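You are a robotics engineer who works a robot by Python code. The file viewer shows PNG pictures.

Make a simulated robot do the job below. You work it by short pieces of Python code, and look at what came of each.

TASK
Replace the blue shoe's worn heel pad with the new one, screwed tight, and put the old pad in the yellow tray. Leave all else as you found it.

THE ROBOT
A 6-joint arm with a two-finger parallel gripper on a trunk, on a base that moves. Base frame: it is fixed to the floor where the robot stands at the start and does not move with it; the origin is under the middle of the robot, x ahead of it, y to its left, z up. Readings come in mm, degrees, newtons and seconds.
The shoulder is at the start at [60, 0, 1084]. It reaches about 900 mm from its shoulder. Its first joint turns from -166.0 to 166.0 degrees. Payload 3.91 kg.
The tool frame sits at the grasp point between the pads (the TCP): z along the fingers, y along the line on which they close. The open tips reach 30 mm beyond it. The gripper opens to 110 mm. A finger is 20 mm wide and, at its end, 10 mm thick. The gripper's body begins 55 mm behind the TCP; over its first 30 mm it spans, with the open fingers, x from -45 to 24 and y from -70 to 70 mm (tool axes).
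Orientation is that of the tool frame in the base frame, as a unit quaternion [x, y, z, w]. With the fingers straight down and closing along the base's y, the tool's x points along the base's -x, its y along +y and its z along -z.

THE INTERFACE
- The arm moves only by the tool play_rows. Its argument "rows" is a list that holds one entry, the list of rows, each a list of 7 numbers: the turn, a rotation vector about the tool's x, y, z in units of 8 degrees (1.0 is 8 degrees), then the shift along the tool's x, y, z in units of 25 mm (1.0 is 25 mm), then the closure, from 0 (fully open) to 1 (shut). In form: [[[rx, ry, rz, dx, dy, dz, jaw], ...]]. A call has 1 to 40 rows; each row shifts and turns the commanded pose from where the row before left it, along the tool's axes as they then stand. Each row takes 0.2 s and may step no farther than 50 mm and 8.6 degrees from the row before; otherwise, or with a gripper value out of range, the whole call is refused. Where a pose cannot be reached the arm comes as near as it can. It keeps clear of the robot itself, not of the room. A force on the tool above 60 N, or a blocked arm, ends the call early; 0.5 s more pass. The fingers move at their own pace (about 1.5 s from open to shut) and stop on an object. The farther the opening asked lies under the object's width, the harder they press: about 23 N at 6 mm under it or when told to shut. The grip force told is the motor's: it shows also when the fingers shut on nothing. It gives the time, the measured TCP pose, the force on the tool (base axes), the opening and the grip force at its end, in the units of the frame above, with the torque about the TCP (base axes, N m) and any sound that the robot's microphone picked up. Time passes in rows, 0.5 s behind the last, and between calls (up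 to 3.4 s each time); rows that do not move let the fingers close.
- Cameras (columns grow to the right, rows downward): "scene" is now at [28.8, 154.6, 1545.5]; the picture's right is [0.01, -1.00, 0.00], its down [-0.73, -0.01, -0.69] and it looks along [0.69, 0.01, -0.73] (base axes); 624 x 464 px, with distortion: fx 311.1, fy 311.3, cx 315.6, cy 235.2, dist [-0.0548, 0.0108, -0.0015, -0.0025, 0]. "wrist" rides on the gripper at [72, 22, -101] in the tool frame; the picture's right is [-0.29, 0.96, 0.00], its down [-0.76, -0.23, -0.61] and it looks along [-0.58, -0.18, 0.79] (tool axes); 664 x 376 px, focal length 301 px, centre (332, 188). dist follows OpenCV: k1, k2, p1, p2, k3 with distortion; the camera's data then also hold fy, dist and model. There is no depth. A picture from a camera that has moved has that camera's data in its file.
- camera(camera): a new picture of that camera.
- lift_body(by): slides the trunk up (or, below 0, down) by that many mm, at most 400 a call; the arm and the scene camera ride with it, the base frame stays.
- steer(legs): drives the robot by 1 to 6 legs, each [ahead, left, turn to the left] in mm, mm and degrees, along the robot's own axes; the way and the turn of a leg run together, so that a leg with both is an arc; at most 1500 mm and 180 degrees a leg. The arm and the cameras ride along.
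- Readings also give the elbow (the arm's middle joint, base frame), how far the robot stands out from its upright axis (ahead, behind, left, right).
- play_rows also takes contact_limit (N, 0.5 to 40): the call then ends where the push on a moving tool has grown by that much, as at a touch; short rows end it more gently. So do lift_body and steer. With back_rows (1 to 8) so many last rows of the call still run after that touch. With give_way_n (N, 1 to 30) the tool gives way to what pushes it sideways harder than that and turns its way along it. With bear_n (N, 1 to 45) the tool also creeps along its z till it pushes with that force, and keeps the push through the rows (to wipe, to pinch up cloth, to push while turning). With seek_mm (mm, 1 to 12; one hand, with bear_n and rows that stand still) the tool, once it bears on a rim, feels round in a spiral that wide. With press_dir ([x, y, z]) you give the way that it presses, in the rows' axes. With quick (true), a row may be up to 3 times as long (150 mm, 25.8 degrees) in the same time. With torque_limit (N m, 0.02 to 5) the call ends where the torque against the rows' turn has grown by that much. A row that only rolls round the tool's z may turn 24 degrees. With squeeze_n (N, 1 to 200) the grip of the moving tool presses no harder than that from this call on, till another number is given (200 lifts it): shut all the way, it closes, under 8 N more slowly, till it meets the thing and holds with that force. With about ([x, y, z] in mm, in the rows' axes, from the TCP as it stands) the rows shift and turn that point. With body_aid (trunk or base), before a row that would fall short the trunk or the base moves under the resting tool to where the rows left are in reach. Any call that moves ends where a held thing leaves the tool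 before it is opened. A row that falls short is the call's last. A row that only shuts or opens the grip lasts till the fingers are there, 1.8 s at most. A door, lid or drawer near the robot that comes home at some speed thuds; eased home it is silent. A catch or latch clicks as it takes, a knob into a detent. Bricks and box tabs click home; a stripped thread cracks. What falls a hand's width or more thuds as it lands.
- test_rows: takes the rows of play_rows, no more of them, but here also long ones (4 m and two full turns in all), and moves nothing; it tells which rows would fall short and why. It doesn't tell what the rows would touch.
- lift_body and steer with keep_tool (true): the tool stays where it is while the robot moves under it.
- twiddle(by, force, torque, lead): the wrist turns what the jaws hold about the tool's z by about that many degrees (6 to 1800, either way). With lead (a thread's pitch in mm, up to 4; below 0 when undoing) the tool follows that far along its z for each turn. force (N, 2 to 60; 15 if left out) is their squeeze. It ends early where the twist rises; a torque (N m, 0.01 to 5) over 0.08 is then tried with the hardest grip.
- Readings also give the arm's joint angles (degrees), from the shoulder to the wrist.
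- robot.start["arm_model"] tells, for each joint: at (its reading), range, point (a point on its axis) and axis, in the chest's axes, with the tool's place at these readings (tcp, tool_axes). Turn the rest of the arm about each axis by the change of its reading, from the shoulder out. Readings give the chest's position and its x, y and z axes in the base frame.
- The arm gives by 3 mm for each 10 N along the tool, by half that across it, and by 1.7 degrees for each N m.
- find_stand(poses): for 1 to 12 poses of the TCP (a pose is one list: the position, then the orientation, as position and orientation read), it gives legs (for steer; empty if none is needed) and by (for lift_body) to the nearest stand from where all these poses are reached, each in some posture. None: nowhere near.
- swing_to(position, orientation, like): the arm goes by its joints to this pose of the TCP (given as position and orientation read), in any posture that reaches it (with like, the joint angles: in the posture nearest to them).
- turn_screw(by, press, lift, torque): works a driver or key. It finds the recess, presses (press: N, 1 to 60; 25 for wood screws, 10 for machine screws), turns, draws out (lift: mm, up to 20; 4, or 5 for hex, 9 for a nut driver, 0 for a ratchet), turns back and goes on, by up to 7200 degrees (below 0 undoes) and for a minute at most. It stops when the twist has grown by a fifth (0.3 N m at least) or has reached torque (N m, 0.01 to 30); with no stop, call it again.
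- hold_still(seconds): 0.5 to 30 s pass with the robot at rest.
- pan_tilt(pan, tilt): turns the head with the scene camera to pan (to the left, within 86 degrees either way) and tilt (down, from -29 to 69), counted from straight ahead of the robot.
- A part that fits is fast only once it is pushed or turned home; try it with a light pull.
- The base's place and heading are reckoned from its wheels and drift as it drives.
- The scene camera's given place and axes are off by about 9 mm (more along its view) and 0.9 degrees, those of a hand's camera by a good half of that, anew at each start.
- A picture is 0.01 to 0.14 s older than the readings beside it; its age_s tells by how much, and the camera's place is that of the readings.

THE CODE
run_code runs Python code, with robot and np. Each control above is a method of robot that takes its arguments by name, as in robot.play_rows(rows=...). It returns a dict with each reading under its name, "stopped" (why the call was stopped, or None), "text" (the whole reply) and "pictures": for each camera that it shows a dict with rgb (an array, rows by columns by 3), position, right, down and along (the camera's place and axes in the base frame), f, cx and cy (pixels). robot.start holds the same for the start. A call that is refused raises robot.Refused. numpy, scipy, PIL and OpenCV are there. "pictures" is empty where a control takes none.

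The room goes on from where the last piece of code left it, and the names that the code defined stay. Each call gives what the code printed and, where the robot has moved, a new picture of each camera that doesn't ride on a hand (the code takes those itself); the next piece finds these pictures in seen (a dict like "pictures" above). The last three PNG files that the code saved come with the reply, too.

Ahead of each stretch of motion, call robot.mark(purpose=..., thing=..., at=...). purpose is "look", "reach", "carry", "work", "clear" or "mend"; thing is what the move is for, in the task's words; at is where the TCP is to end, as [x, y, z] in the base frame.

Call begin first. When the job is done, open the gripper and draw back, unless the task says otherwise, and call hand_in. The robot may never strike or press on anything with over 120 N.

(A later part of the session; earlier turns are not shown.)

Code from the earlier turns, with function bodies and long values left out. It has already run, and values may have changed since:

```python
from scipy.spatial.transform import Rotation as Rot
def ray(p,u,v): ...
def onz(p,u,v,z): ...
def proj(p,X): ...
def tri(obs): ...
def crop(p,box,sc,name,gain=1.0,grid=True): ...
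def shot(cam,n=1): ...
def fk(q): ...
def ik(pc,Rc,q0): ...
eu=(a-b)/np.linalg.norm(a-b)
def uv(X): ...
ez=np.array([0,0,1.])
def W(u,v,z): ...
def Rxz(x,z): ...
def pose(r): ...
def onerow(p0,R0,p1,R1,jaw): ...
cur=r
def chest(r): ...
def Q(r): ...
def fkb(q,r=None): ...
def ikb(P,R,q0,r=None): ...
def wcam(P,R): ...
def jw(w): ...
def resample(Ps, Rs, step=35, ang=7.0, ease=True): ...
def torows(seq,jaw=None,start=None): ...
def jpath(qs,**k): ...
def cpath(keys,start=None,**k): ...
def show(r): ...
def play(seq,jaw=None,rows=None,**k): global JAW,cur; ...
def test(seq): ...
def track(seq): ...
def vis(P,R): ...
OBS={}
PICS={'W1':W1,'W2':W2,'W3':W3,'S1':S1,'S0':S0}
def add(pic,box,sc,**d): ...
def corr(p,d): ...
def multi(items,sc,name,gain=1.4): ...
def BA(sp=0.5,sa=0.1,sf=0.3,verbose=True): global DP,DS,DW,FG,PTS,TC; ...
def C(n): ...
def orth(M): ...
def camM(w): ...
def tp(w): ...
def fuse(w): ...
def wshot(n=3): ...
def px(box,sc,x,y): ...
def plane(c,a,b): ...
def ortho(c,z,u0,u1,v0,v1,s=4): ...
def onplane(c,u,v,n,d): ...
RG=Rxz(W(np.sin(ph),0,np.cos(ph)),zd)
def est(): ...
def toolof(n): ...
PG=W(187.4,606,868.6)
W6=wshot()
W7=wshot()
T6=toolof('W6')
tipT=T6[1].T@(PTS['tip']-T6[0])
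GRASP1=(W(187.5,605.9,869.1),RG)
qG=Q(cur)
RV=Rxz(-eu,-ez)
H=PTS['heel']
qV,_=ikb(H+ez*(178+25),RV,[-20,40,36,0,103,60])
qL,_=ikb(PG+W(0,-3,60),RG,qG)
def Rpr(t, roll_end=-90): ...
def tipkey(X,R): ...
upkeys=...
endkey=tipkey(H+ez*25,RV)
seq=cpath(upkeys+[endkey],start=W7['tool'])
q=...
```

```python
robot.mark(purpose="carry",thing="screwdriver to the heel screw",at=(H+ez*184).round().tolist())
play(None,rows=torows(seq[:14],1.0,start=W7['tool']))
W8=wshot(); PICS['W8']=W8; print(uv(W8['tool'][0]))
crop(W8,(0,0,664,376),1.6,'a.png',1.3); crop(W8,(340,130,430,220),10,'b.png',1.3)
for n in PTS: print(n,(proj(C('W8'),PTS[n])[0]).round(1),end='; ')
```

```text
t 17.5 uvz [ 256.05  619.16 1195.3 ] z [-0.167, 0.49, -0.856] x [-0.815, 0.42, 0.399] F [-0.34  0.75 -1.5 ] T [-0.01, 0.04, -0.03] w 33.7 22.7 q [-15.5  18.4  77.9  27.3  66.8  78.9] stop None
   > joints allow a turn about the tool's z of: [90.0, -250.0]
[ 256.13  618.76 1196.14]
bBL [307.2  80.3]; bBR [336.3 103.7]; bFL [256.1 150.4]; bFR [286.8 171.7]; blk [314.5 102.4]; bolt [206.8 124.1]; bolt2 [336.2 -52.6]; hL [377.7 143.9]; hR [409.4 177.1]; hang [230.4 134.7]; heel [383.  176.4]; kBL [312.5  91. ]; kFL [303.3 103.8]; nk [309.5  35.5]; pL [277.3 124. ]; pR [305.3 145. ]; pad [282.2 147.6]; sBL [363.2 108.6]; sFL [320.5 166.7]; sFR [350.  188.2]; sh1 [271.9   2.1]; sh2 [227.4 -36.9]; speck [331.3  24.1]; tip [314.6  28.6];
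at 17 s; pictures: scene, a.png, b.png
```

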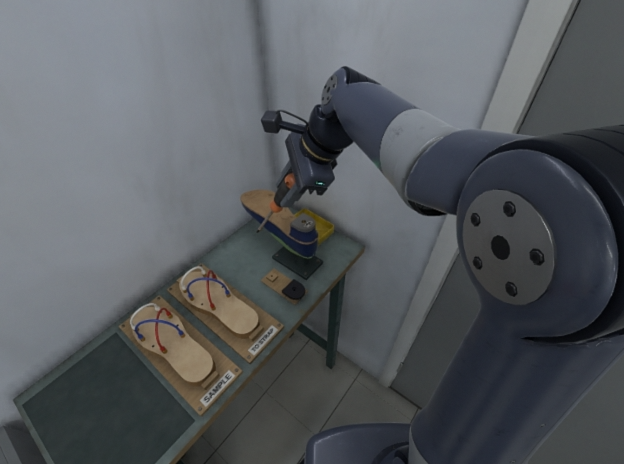

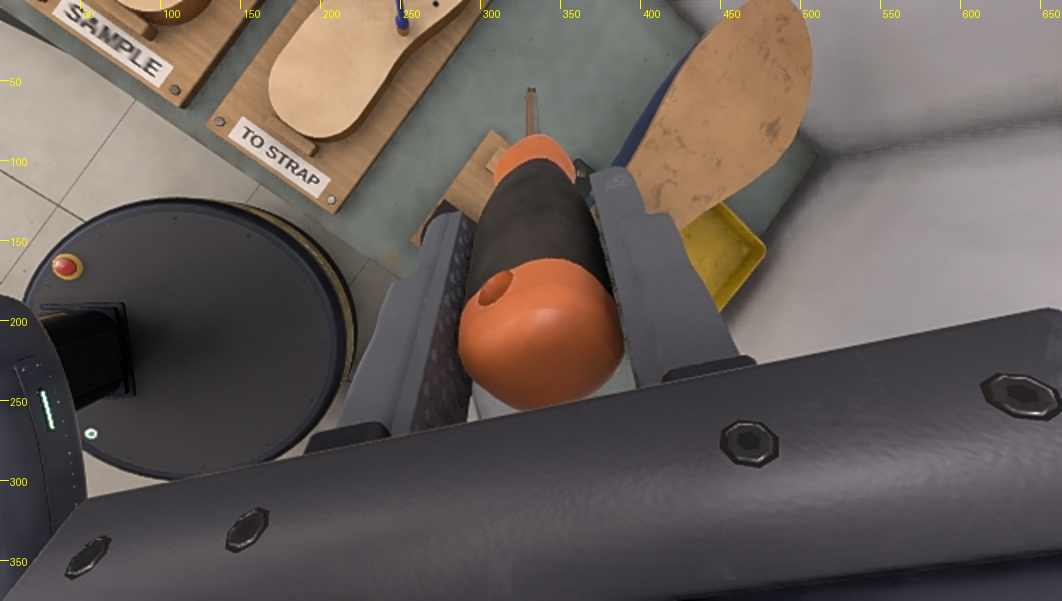

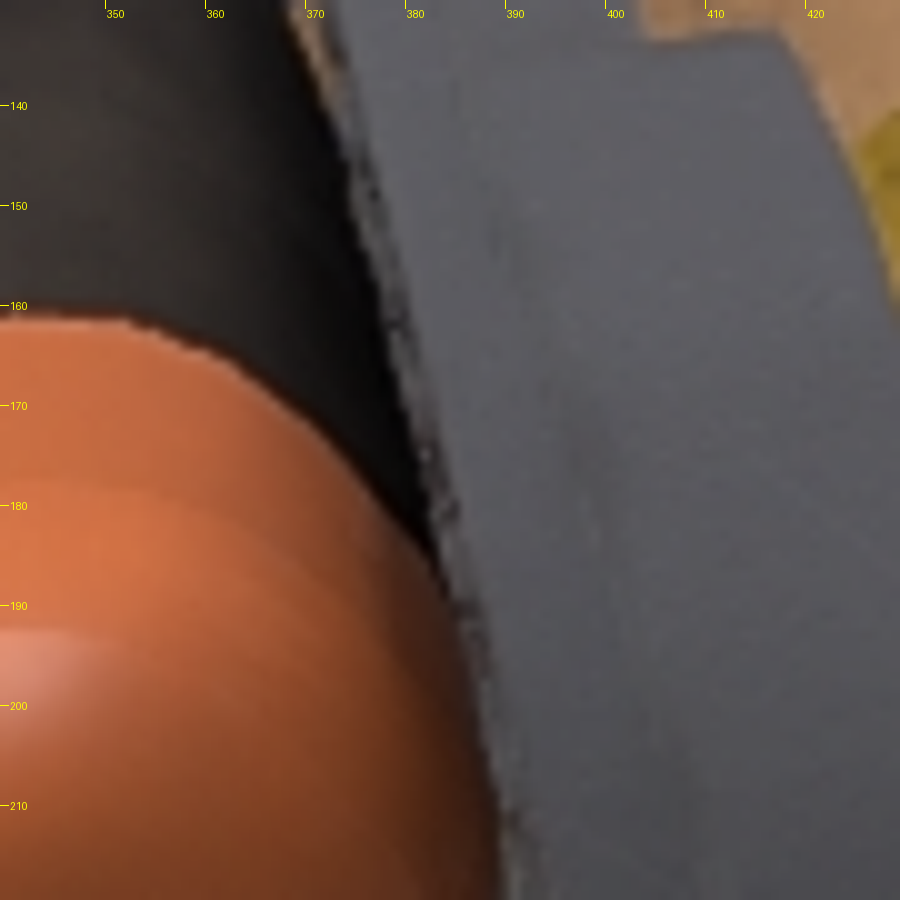

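```python
add('W8',(0,0),1.6,bolt=(331.5,199.5),bBL=(492,129),sBL=(582,174))
rest=cpath([upkeys[-1],endkey],start=W8['tool'])
play(None,rows=torows(rest,1.0,start=W8['tool']))
W9=wshot(4); PICS['W9']=W9; print(uv(W9['tool'][0]))
crop(W9,(0,0,664,376),1.6,'a.png',1.3); crop(W9,(285,0,385,100),10,'b.png',1.3)
for n in PTS: print(n,(proj(C('W9'),PTS[n])[0]).round(1),end='; ')
S9=shot('scene',4); crop(S9,(270,170,340,240),12,'c.png',1.6)
```

```text
t 19.6 uvz [ 333.07  656.18 1227.9 ] z [0.005, -0.002, -1.0] x [-1.0, -0.005, -0.005] F [1.05 0.45 0.  ] T [0.02, -0.02, -0.01] w 33.7 23.1 q [-20.4  42.7  31.7  -0.1 105.5  58.9] stop None
   > joints allow a turn about the tool's z of: [110.0, -230.0]
[ 333.44  656.57 1228.27]
bBL [ 358.4 -118.9]; bBR [370.4 -58.8]; bFL [254.7 -72.2]; bFR [274.5 -19.5]; blk [348.1 -81.1]; bolt [ 212.  -158.3]; bolt2 [ 527.1 -323.1]; hL [349.2  10.4]; hR [355.2  67. ]; hang [ 231.1 -119.5]; heel [333.4  48. ]; kBL [354.6 -98.8]; kFL [335.4 -90. ]; nk [ 399. -187.]; pL [291.8 -88. ]; pR [307.5 -36. ]; pad [282.  -53.1]; sBL [391.6 -29.4]; sFL [309.4   1.7]; sFR [324.1  46.5]; sh1 [ 380.6 -299.7]; sh2 [ 360.4 -461.9]; speck [ 435.3 -180.4]; tip [ 411.6 -192.4];
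at 20 s; pictures: scene, a.png, b.png, c.png
```

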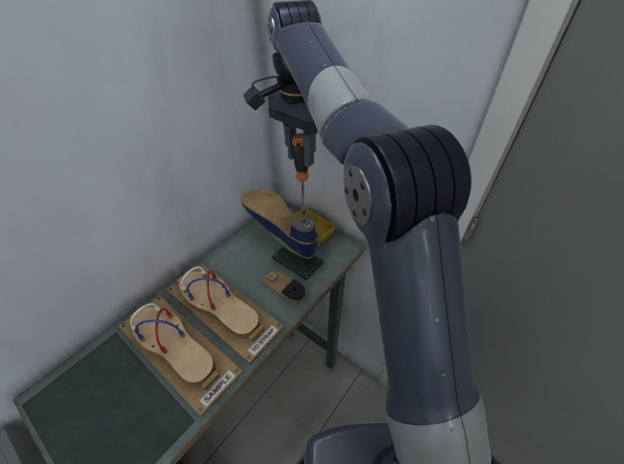

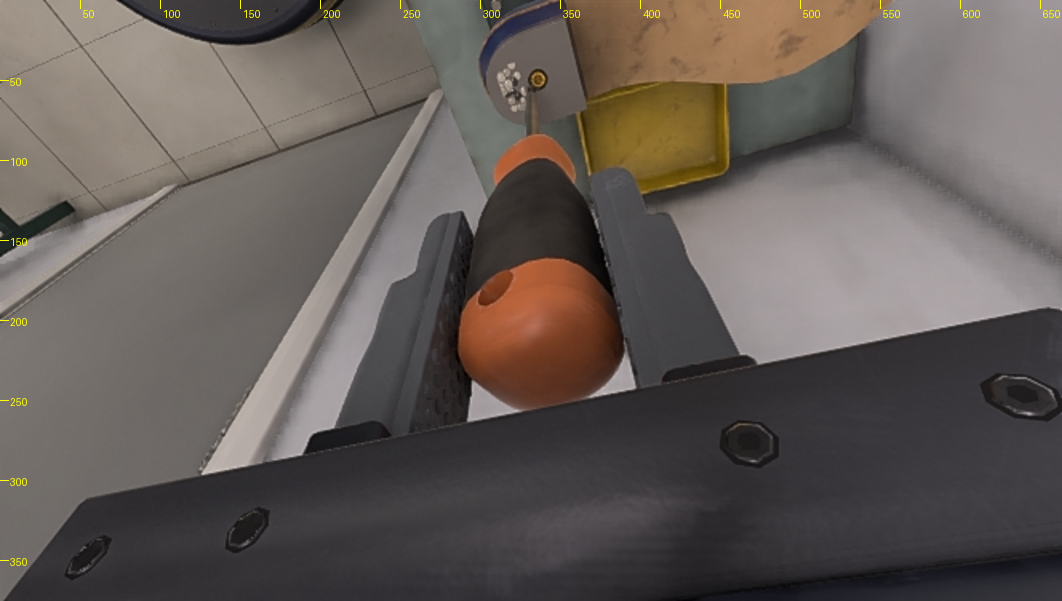

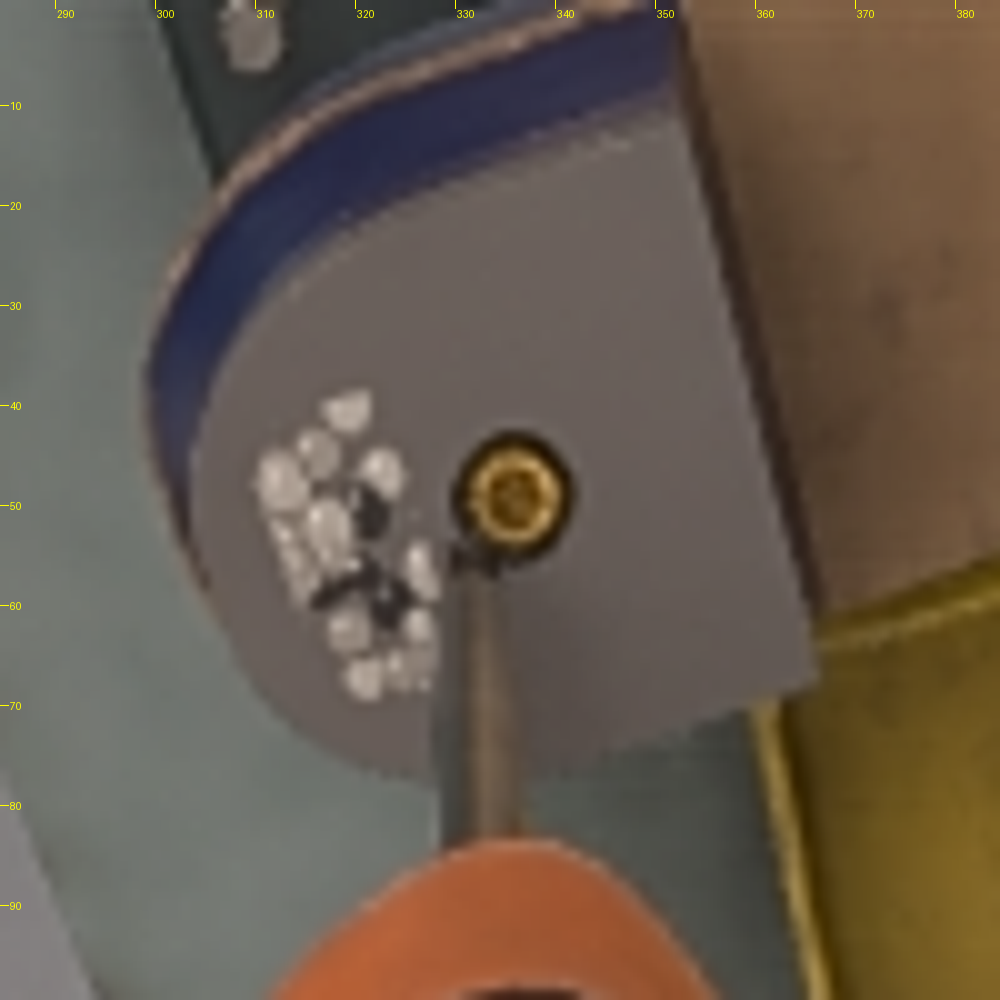

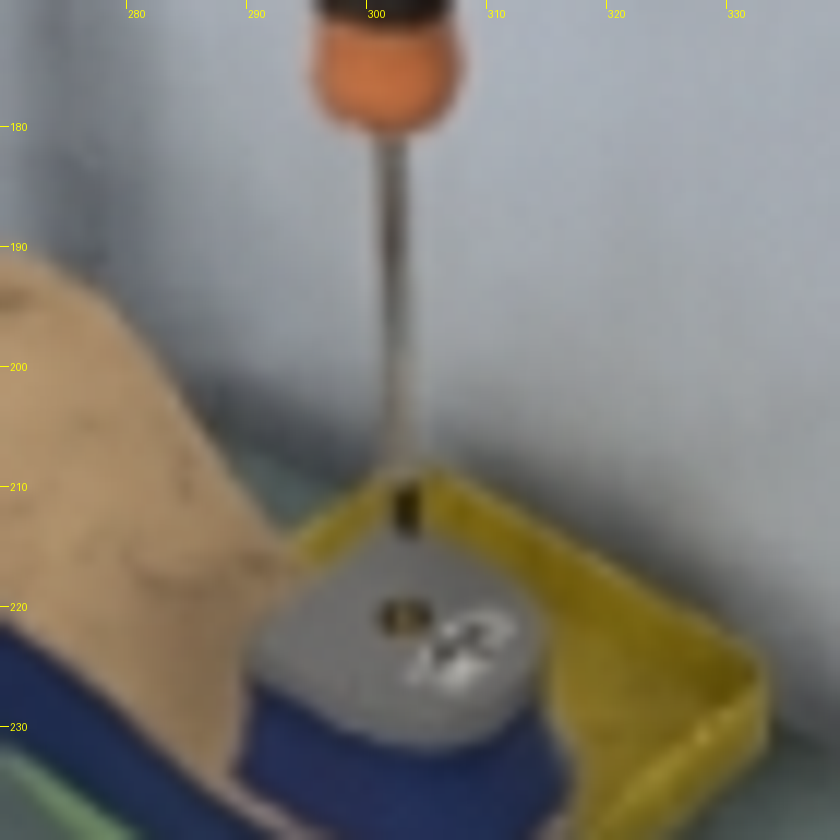

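```python
add('W9',(285,0),10,heel=(513,497),hL=(677,119),hR=(821,681),sFL=(252,38),w1=(348,409),w2=(383,471),w3=(365,678))
add('W2',(260,160),7,w1=(780,217),w2=(765,249),w3=(665,329))
for n in ('hL','hR'): del OBS[('S1',n)]
PICS['S9']=S9; add('S9',(270,170),12,heel=(404,618))
BA(sp=.45,sa=.11,verbose=False); print(DW,DP['W9'],DP['W2'])
for n in ('heel','hL','hR','w1','w2','w3','pad','pL','pR'): print(n,uv(PTS[n]),[(p,(proj(C(p),PTS[n])[0]-OBS[(p,n)]).round(1).tolist()) for p in PICS if (p,n) in OBS])
T9=toolof('W9'); print(uv(T9[0]),uv(T9[1][:,2]).round(4).tolist())
tipT=onplane(TC,332.0,55.6,[0,0,1],178.0); print(tipT,'tip world',uv(T9[0]+T9[1]@tipT))
print('tip in scene pred',proj(C('S9'),T9[0]+T9[1]@tipT),'seen',px((270,170),12,407,535))
```

```text
[-1.66  1.9  15.15 -0.03  0.33 -0.08 -0.12] [-0.05 -0.2  -0.13  0.13 -0.01 -0.  ] [-0.08  0.23  0.04 -0.07  0.04 -0.09]
heel [ 336.    659.14 1024.65] [('W2', [-0.1, 0.0]), ('S1', [-0.1, 0.1]), ('S0', [-0.1, -0.1]), ('W9', [-0.0, 0.0]), ('S9', [-0.0, -0.0])]
hL [ 311.3   680.74 1023.96] [('W2', [-0.0, 0.0]), ('W9', [-0.0, -0.0])]
hR [ 359.44  682.55 1025.43] [('W2', [-0.0, 0.0]), ('W9', [-0.0, -0.0])]
w1 [ 324.71  647.09 1025.2 ] [('W2', [0.0, -0.0]), ('W9', [0.0, 0.0])]
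w2 [ 330.33  648.58 1025.37] [('W2', [-0.1, 0.1]), ('W9', [-0.0, -0.1])]
w3 [ 347.24  641.52 1025.31] [('W2', [0.1, -0.1]), ('W9', [0.0, 0.1])]
pad [247.91 621.78 870.7 ] [('W1', [-0.3, -0.1]), ('W2', [-0.2, 0.2]), ('W3', [-0.0, 0.1]), ('S1', [0.0, 0.1]), ('S0', [0.2, 0.4]), ('W5', [-0.2, -0.3]), ('W6', [-0.0, 0.1])]
pL [223.01 643.45 870.7 ] [('W1', [-0.2, 0.1]), ('W2', [-0.0, -0.0]), ('W3', [-0.2, -0.1]), ('W4', [-0.2, -0.1]), ('W6', [0.1, -0.0])]
pR [271.3  644.97 870.79] [('W1', [-0.2, 0.0]), ('W2', [0.2, -0.3]), ('W3', [0.0, 0.0]), ('W5', [0.1, -0.1]), ('W6', [-0.1, 0.1])]
[ 332.97  656.64 1228.08] [0.0019, -0.001, -1.0]
[ -0.9   -0.46 178.  ] tip world [ 334.21  656.01 1050.08]
tip in scene pred [[303.32 214.21]] seen (303.4166666666667, 214.08333333333334)
at 20 s; pictures: none, as the robot has not moved
```

```python
H=PTS['heel'].copy()
k=tipkey(H+ez*5,RV)
robot.mark(purpose="reach",thing="heel screw",at=k[0].round().tolist())
play(None,rows=torows(cpath([k],start=T9,step=8),1.0,start=T9))
W10=wshot(3); PICS['W10']=W10; t=W10['tool']; print('tip',uv(t[0]+t[1]@tipT), 'heel px',proj(C('W10'),H),proj(C('W10'),[PTS[n] for n in ('w1','w2','w3','hL','hR')]))
crop(W10,(285,0,385,100),10,'a.png',1.3)
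```

```text
t 21.5 uvz [ 334.72  660.69 1208.4 ] z [0.003, -0.001, -1.0] x [-1.0, 0.005, -0.003] F [ 0.56  1.22 -0.6 ] T [0.0, -0.01, 0.04] w 33.7 23.1 q [-20.4  42.8  34.8  -0.1 102.3  59.4] stop None
   > joints allow a turn about the tool's z of: [110.0, -230.0]
tip [ 336.28  659.4  1030.47] heel px [[331.6   53.58]] [[313.91  44.5 ]
 [317.74  50.86]
 [316.27  72.89]
 [348.46  13.32]
 [364.65  72.55]]
at 22 s; pictures: scene, a.png
```

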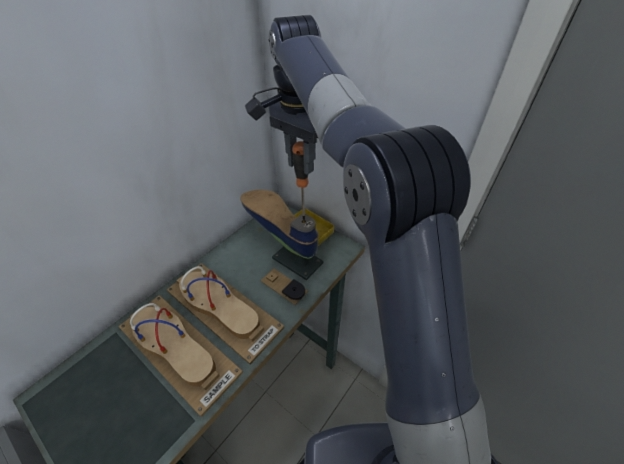

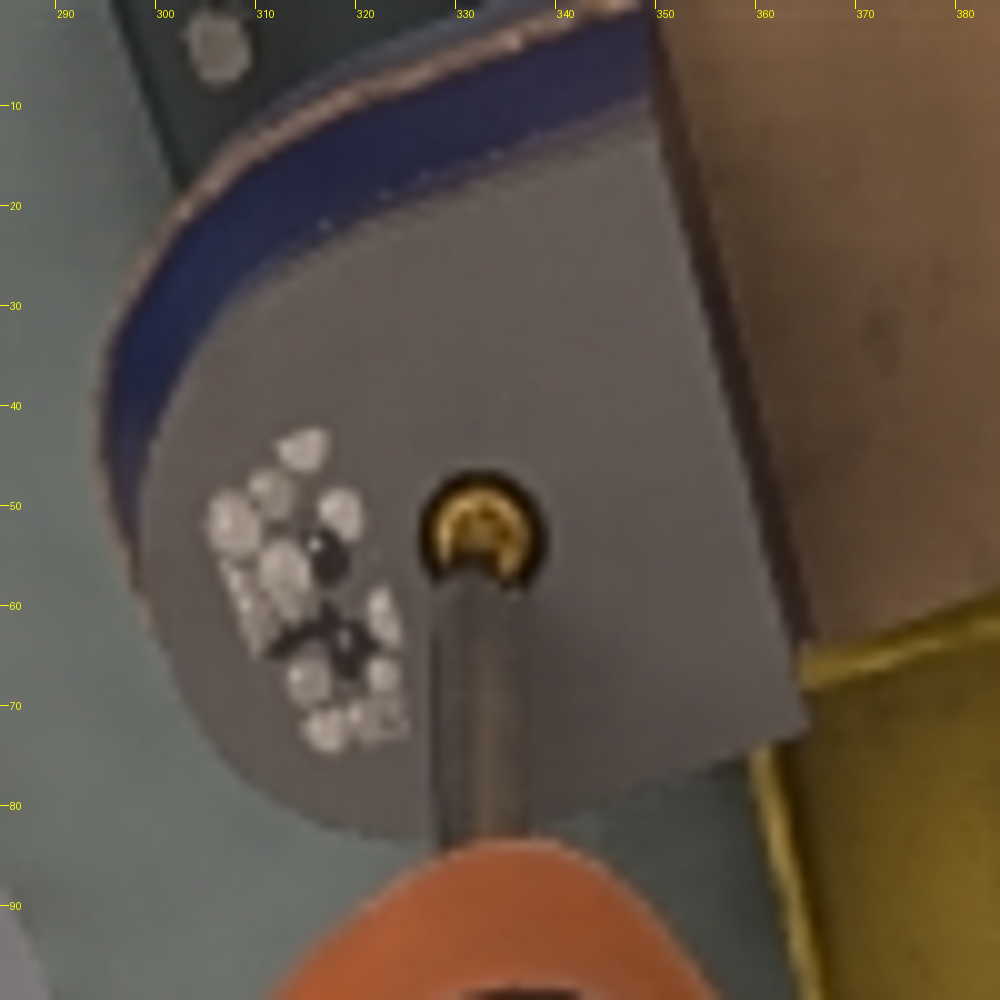

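```python
add('W10',(285,0),10,heel=(484,535),hR=(812,727),sFL=(218,50),w1=(304,449),w2=(341,510),w3=(325,729))
robot.mark(purpose="work",thing="undo the heel screw",at=(H+ez*180).round().tolist())
cur=robot.turn_screw(by=-1440,press=10,lift=4); show(cur)
W11=wshot(3); PICS['W11']=W11; t=W11['tool']; print('tip',uv(t[0]+t[1]@tipT))
crop(W11,(0,0,664,376),1.6,'a.png',1.3); crop(W11,(285,0,385,100),10,'b.png',1.3)
S11=shot('scene',4); crop(S11,(270,170,340,240),12,'c.png',1.6)
```

```text
t 75.6 uvz [ 337.19  660.49 1205.4 ] z [0.005, -0.007, -1.0] x [0.991, 0.135, 0.004] F [ 0.37 -0.47 -0.8 ] T [0.0, 0.02, -0.01] w 33.7 23.1 q [ -20.2   43.1   34.8   -0.3  102.1 -128.8] stop None
   > turned: -769.0
tip [ 337.21  660.03 1027.92]
at 76 s; pictures: scene, a.png, b.png, c.png
```

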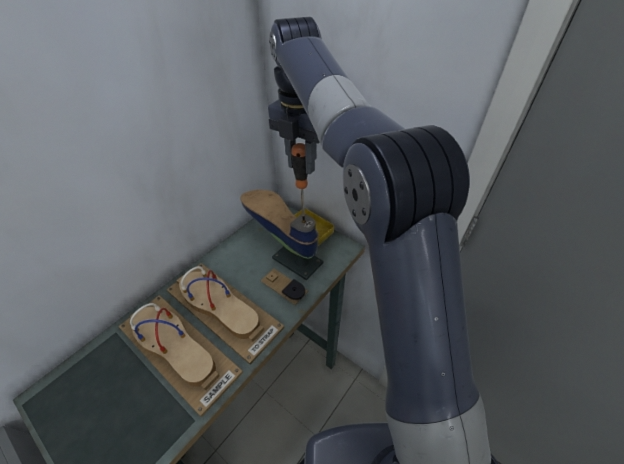

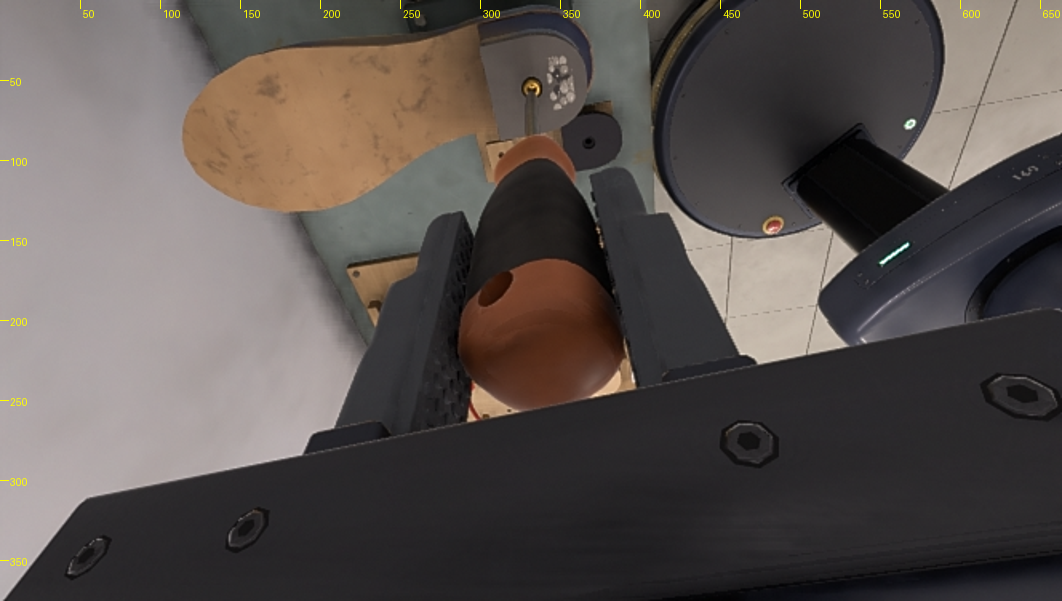

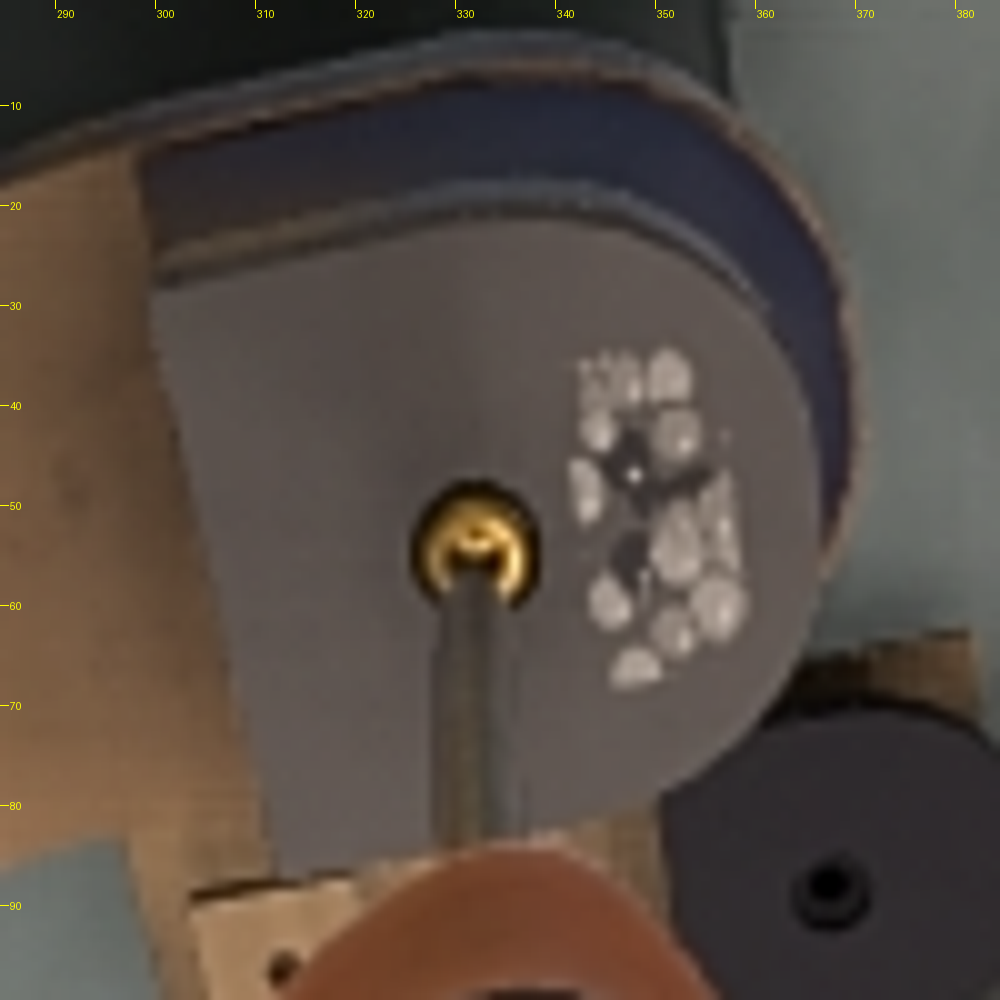

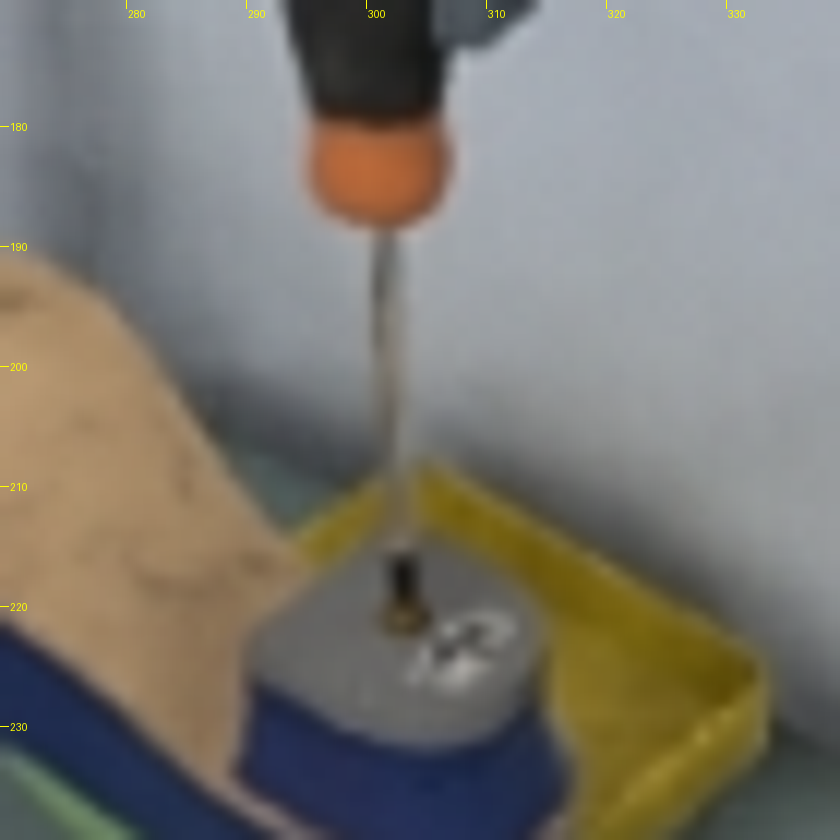

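```python
add('W11',(285,0),10,heel=(475,549),hR=(150,292),w1=(635,668),w2=(610,603),w3=(669,376),pad=(831,894),blk=(284,968))
cur=robot.turn_screw(by=-1440,press=10,lift=4); show(cur)
W12=wshot(3); PICS['W12']=W12; t=W12['tool']; print('tip',uv(t[0]+t[1]@tipT))
crop(W12,(285,0,385,100),10,'b.png',1.3)
S12=shot('scene',4); crop(S12,(270,170,340,240),12,'c.png',1.6)
```

```text
t 122.6 uvz [ 337.95  660.33 1210.2 ] z [-0.001, -0.004, -1.0] x [0.98, -0.201, -0.0] F [-0.84  0.09 -0.1 ] T [-0.05, 0.02, 0.0] w 33.7 22.9 q [ -20.2   43.5   33.2   -0.1  103.6 -109.3] stop None
   > turned: -912.0
tip [ 336.79  659.83 1032.54]
at 123 s; pictures: scene, b.png, c.png
```

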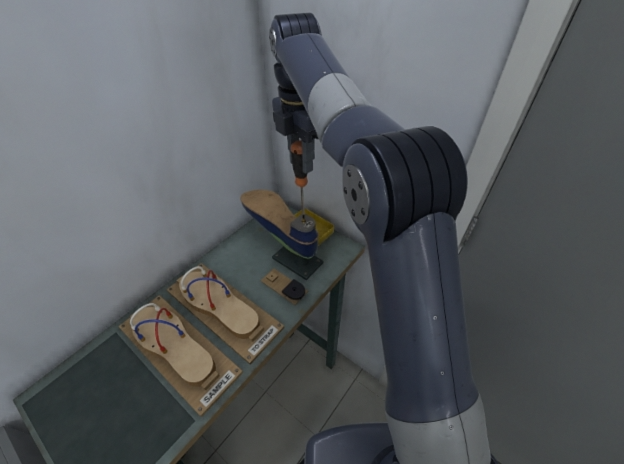

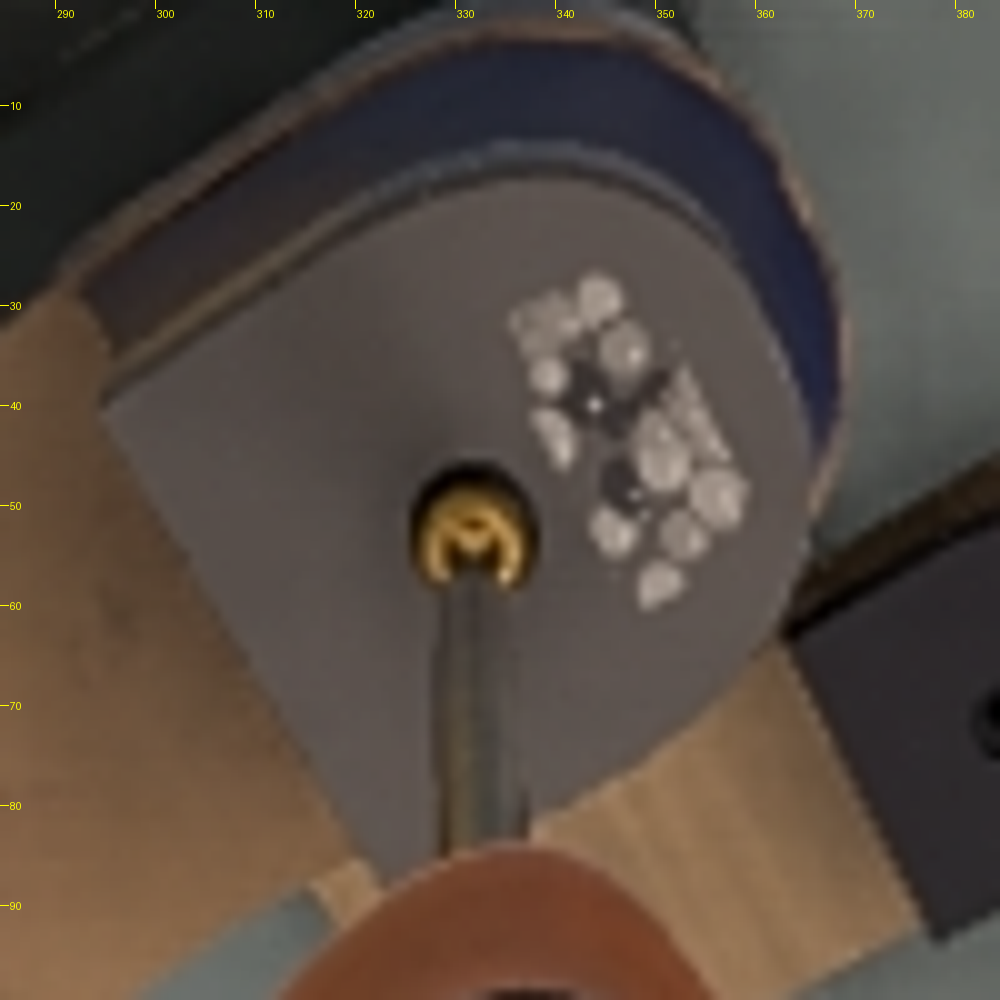

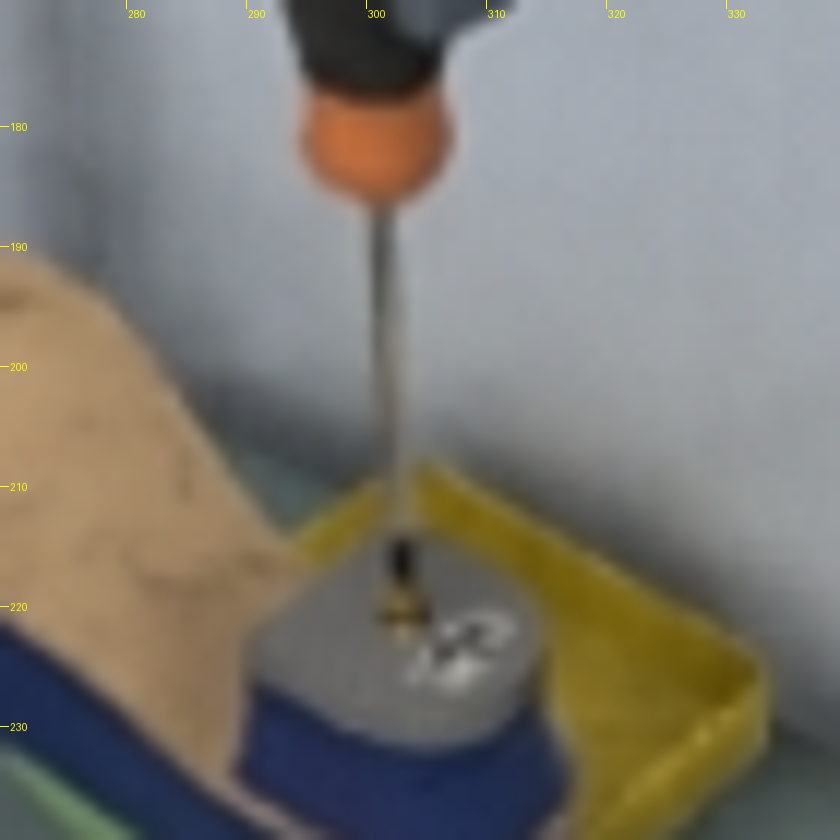

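```python
add('W12',(285,0),10,heel=(474,531),hR=(101,408),w1=(659,584),w2=(615,532),w3=(599,297),pR=(786,641),pL=(935,946))
BA(sp=.45,sa=.11,verbose=False); print(DW)
for n in ('heel','hL','hR','w1','w2','w3','pad','pL','pR','blk'): print(n,uv(PTS[n]),[(p,(proj(C(p),PTS[n])[0]-OBS[(p,n)]).round(1).tolist()) for p in PICS if (p,n) in OBS and p in ('W9','W10','W11','W12')])
for n in ('W10','W11','W12'):
    t=toolof(n); print(n,uv(t[0]+t[1]@tipT))
W12b=shot('wrist',10); S12b=shot('scene',12)
multi([(W9,(326,39,346,59)),(W11,(322,44,342,64)),(W12b,(322,43,342,63))],18,'a.png',1.6)
multi([(S9,(293,208,313,228)),(S11,(293,208,313,228)),(S12b,(293,208,313,228))],18,'b.png',1.8)
H=PTS['heel']
for n in ('W12','S9'): print([ (dz,proj(C(n),H+ez*dz)[0].round(1).tolist()) for dz in (0,2,4,6,8)])
```

```text
[-1.63  2.13 15.07 -0.02  0.32 -0.07 -0.11]
heel [ 336.56  659.88 1023.66] [('W9', [0.2, -0.1]), ('W10', [-0.1, 0.2]), ('W11', [0.1, 0.2]), ('W12', [-0.0, -0.0])]
hL [ 311.69  681.3  1023.29] [('W9', [-0.0, -0.0])]
hR [ 360.15  683.04 1024.4 ] [('W9', [-0.1, 0.0]), ('W10', [-0.2, 0.1]), ('W11', [-0.1, 0.2]), ('W12', [-0.3, 0.1])]
w1 [ 325.2   647.61 1024.56] [('W9', [0.1, 0.1]), ('W10', [0.0, -0.2]), ('W11', [0.1, -0.1]), ('W12', [0.1, 0.0])]
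w2 [ 330.8   649.09 1024.63] [('W9', [0.0, -0.1]), ('W10', [0.1, 0.0]), ('W11', [0.1, -0.0]), ('W12', [0.1, 0.1])]
w3 [ 347.67  642.03 1024.63] [('W9', [0.0, 0.0]), ('W10', [0.2, 0.1]), ('W11', [0.1, -0.1]), ('W12', [0.2, 0.0])]
pad [247.88 621.43 870.73] [('W11', [-0.1, -0.3])]
pL [223.03 643.22 870.66] [('W12', [-0.1, -0.3])]
pR [271.35 644.76 870.68] [('W12', [0.0, 0.2])]
blk [245.47 701.6  860.78] [('W11', [-0.1, 0.1])]
W10 [ 336.48  659.16 1030.54]
W11 [ 336.88  659.94 1028.  ]
W12 [ 336.4   659.94 1032.68]
[(0, [331.9, 52.6]), (2, [331.9, 53.1]), (4, [331.9, 53.7]), (6, [331.9, 54.3]), (8, [332.0, 54.9])]
[(0, [303.2, 221.0]), (2, [303.1, 220.4]), (4, [303.1, 219.8]), (6, [303.1, 219.2]), (8, [303.1, 218.6])]
at 123 s; pictures: a.png, b.png
```

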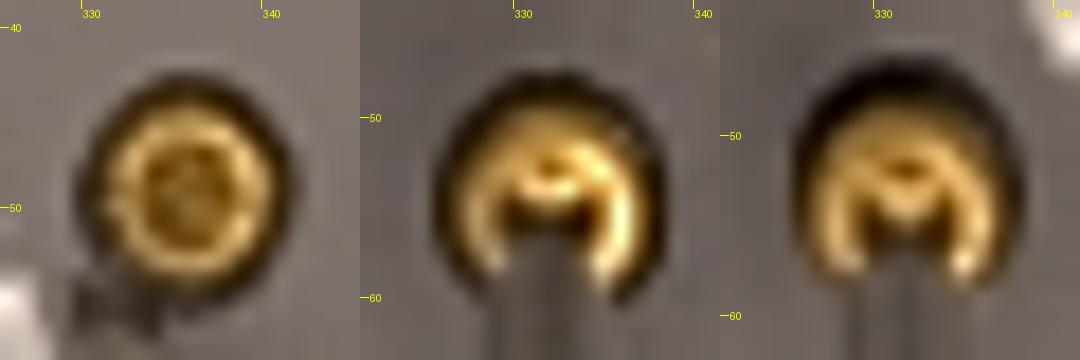

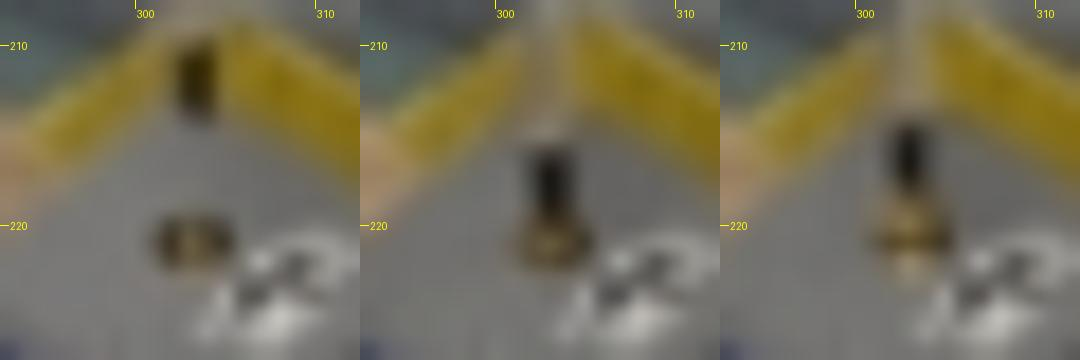

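```python
cur=robot.turn_screw(by=-720,press=8,lift=4); show(cur)
W13=wshot(6); PICS['W13']=W13; t=W13['tool']; print('tip',uv(t[0]+t[1]@tipT))
crop(W13,(285,0,385,100),10,'a.png',1.3)
S13=shot('scene',10); multi([(S11,(293,208,313,228)),(S12b,(293,208,313,228)),(S13,(293,208,313,228))],18,'b.png',1.8)
```

```text
t 158.9 uvz [ 337.09  660.92 1205.2 ] z [0.004, -0.01, -1.0] x [0.778, -0.628, 0.009] F [-0.39 -0.31 -0.7 ] T [-0.04, 0.02, 0.0] w 33.7 22.9 q [-20.3  43.4  34.2  -0.3 102.7 -82.1] stop None
   > turned: -719.0
tip [ 337.42  660.2  1028.52]
at 159 s; pictures: scene, a.png, b.png
```

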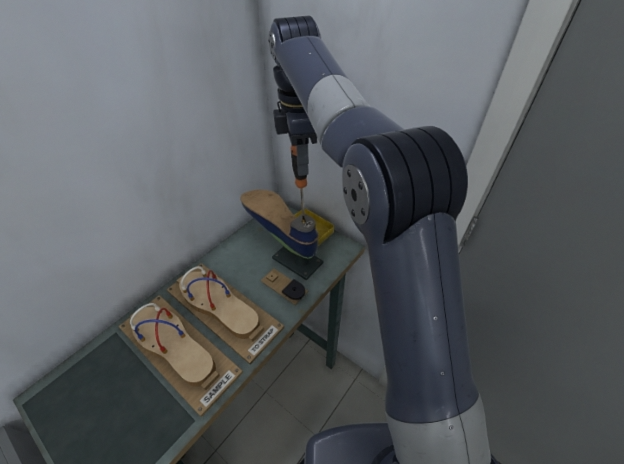

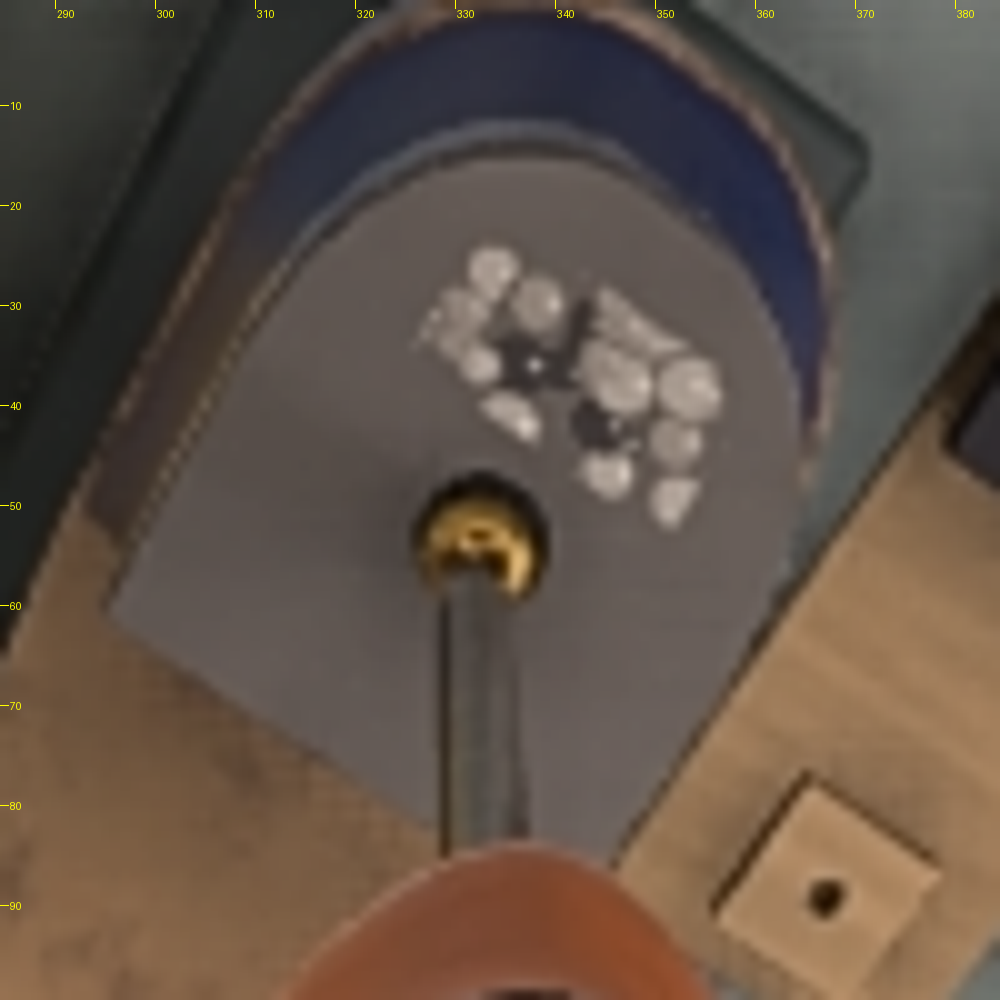

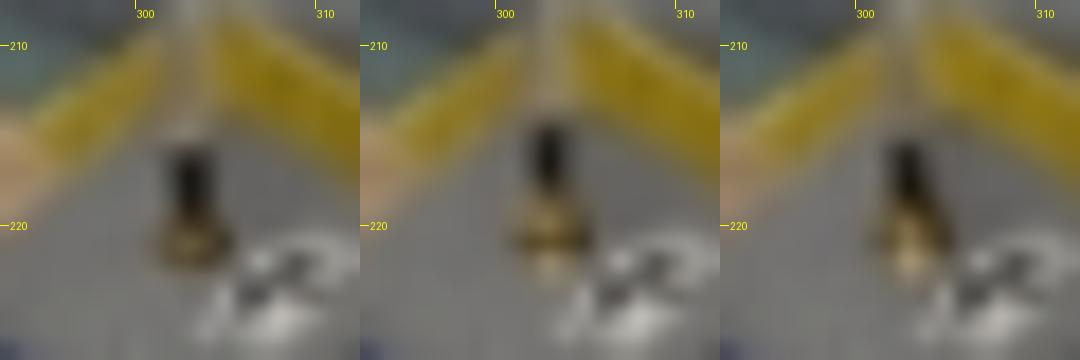

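```python
add('W13',(285,0),10,heel=(481,542),hR=(107,619),w1=(674,500),w2=(607,474),w3=(492,269),pR=(951,441),blk=(826,899))
multi([(W11,(322,44,342,64)),(W12b,(322,42,342,62)),(W13,(323,43,343,63))],18,'a.png',1.6)
for n,w,u in (('W11',W11,332),('W12',W12b,332),('W13',W13,332)):
    print(n,OBS[(n,'heel')],w['rgb'][44:58,u,0].round(0))
for n,w in (('S9',S9),('S11',S11),('S12',S12b),('S13',S13)):
    print(n); print((w['rgb'][215:225,299:308,0]-w['rgb'][215:225,299:308,2]).round(0).astype(int))
```

```text
W11 (332.0, 54.4) [ 62.  62.  64.  68.  26.  32.  82. 111. 116.  92. 157.  91.  40.  47.]
W12 (331.9, 52.6) [ 67.  72.  32.   7.  28.  69. 100. 114.  73. 130. 140.  80.  44.  54.]
W13 (332.6, 53.7) [ 69.  72.  74.  33.  22.  35.  67.  92. 125.  74. 112.  82.  47.  54.]
S9
[[30 16  8  4  3  4  9 14 22]
 [14  7  4  2  2  2  4  5  9]
 [ 5  2  2  2  2  2  2  2  3]
 [ 2  2  2  2  3  3  2  2  2]
 [ 2  2  2  5  7  6  3  2  2]
 [ 2  2  5 10 14 12  7  3  2]
 [ 2  4  7 15 20 18 11  4  2]
 [ 2  3  7 13 19 17 10  5  3]
 [ 2  2  4  8 11 10  7  4  3]
 [ 1  2  2  4  5  4  4  4  4]]
S11
[[32 20 14 12 12 11 12 15 22]
 [16  9  6  6  6  6  4  5  8]
 [ 6  3  2  3  4  4  2  2  2]
 [ 2  1  2  2  4  4  2  2  2]
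 [ 1  2  4  7  9  8  5  2  2]
 [ 2  3  8 14 18 16 10  4  2]
 [ 2  4 10 18 22 20 12  5  2]
 [ 3  4  8 14 18 16  9  5  3]
 [ 2  3  5  7  9  8  5  3  2]
 [ 2  2  2  2  3  4  2  2  2]]
S12
[[32 19 11  8  6  7 10 15 22]
 [17  8  4  4  4  3  4  5  8]
 [ 6  4  3  5  7  5  3  2  3]
 [ 2  3  7 12 15 12  7  3  1]
 [ 2  4 11 20 25 21 11  5  2]
 [ 2  5 13 24 30 25 14  5  2]
 [ 2  4 11 22 29 24 13  5  3]
 [ 2  3  8 16 22 19 10  4  3]
 [ 1  2  5 10 13 11  7  4  2]
 [ 2  2  3  4  6  5  4  3  3]]
S13
[[31 18 12 10  9  9 11 15 23]
 [16  8  5  5  5  4  4  5  8]
 [ 6  4  4  5  6  5  3  2  3]
 [ 3  3  6 10 11  9  5  2  2]
 [ 2  4  9 17 20 17 10  4  2]
 [ 2  4 12 23 28 24 13  5  2]
 [ 2  4 11 23 30 26 14  6  3]
 [ 1  3  8 18 25 21 12  5  3]
 [ 1  2  5 10 15 13  7  4  3]
 [ 1  1  3  5  6  6  4  3  3]]
at 159 s; pictures: a.png
```

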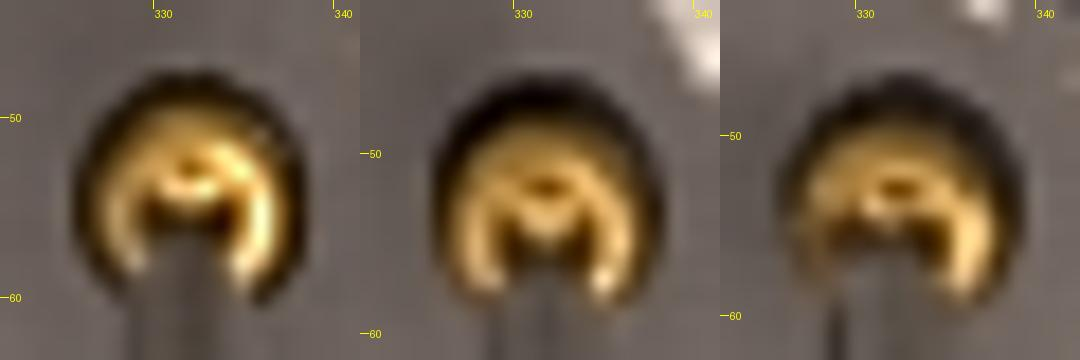

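```python
t=W13['tool']
robot.mark(purpose="carry",thing="screwdriver back to its place",at=GRASP1[0].round().tolist())
seq=[(t[0]+ez*d,t[1]) for d in (2,5,10,18,26)]
play(None,rows=torows(seq,1.0,start=t))
W14=wshot(6); PICS['W14']=W14; t=W14['tool']; print('tip',uv(t[0]+t[1]@tipT))
crop(W14,(285,0,385,100),10,'a.png',1.3)
S14=shot('scene',10); multi([(S9,(293,208,313,228)),(S13,(293,208,313,228)),(S14,(293,208,313,228))],18,'b.png',1.8)
```

```text
t 160.3 uvz [ 338.23  660.94 1231.6 ] z [0.004, -0.01, -1.0] x [0.778, -0.628, 0.009] F [ 1.03  0.31 -0.3 ] T [-0.01, -0.01, 0.04] w 33.7 22.9 q [-20.3  44.4  27.9  -0.4 108.  -82.2] stop None
   > joints allow a turn about the tool's z of: [250.0, -90.0]
tip [ 338.4   661.06 1054.45]
at 160 s; pictures: scene, a.png, b.png
```

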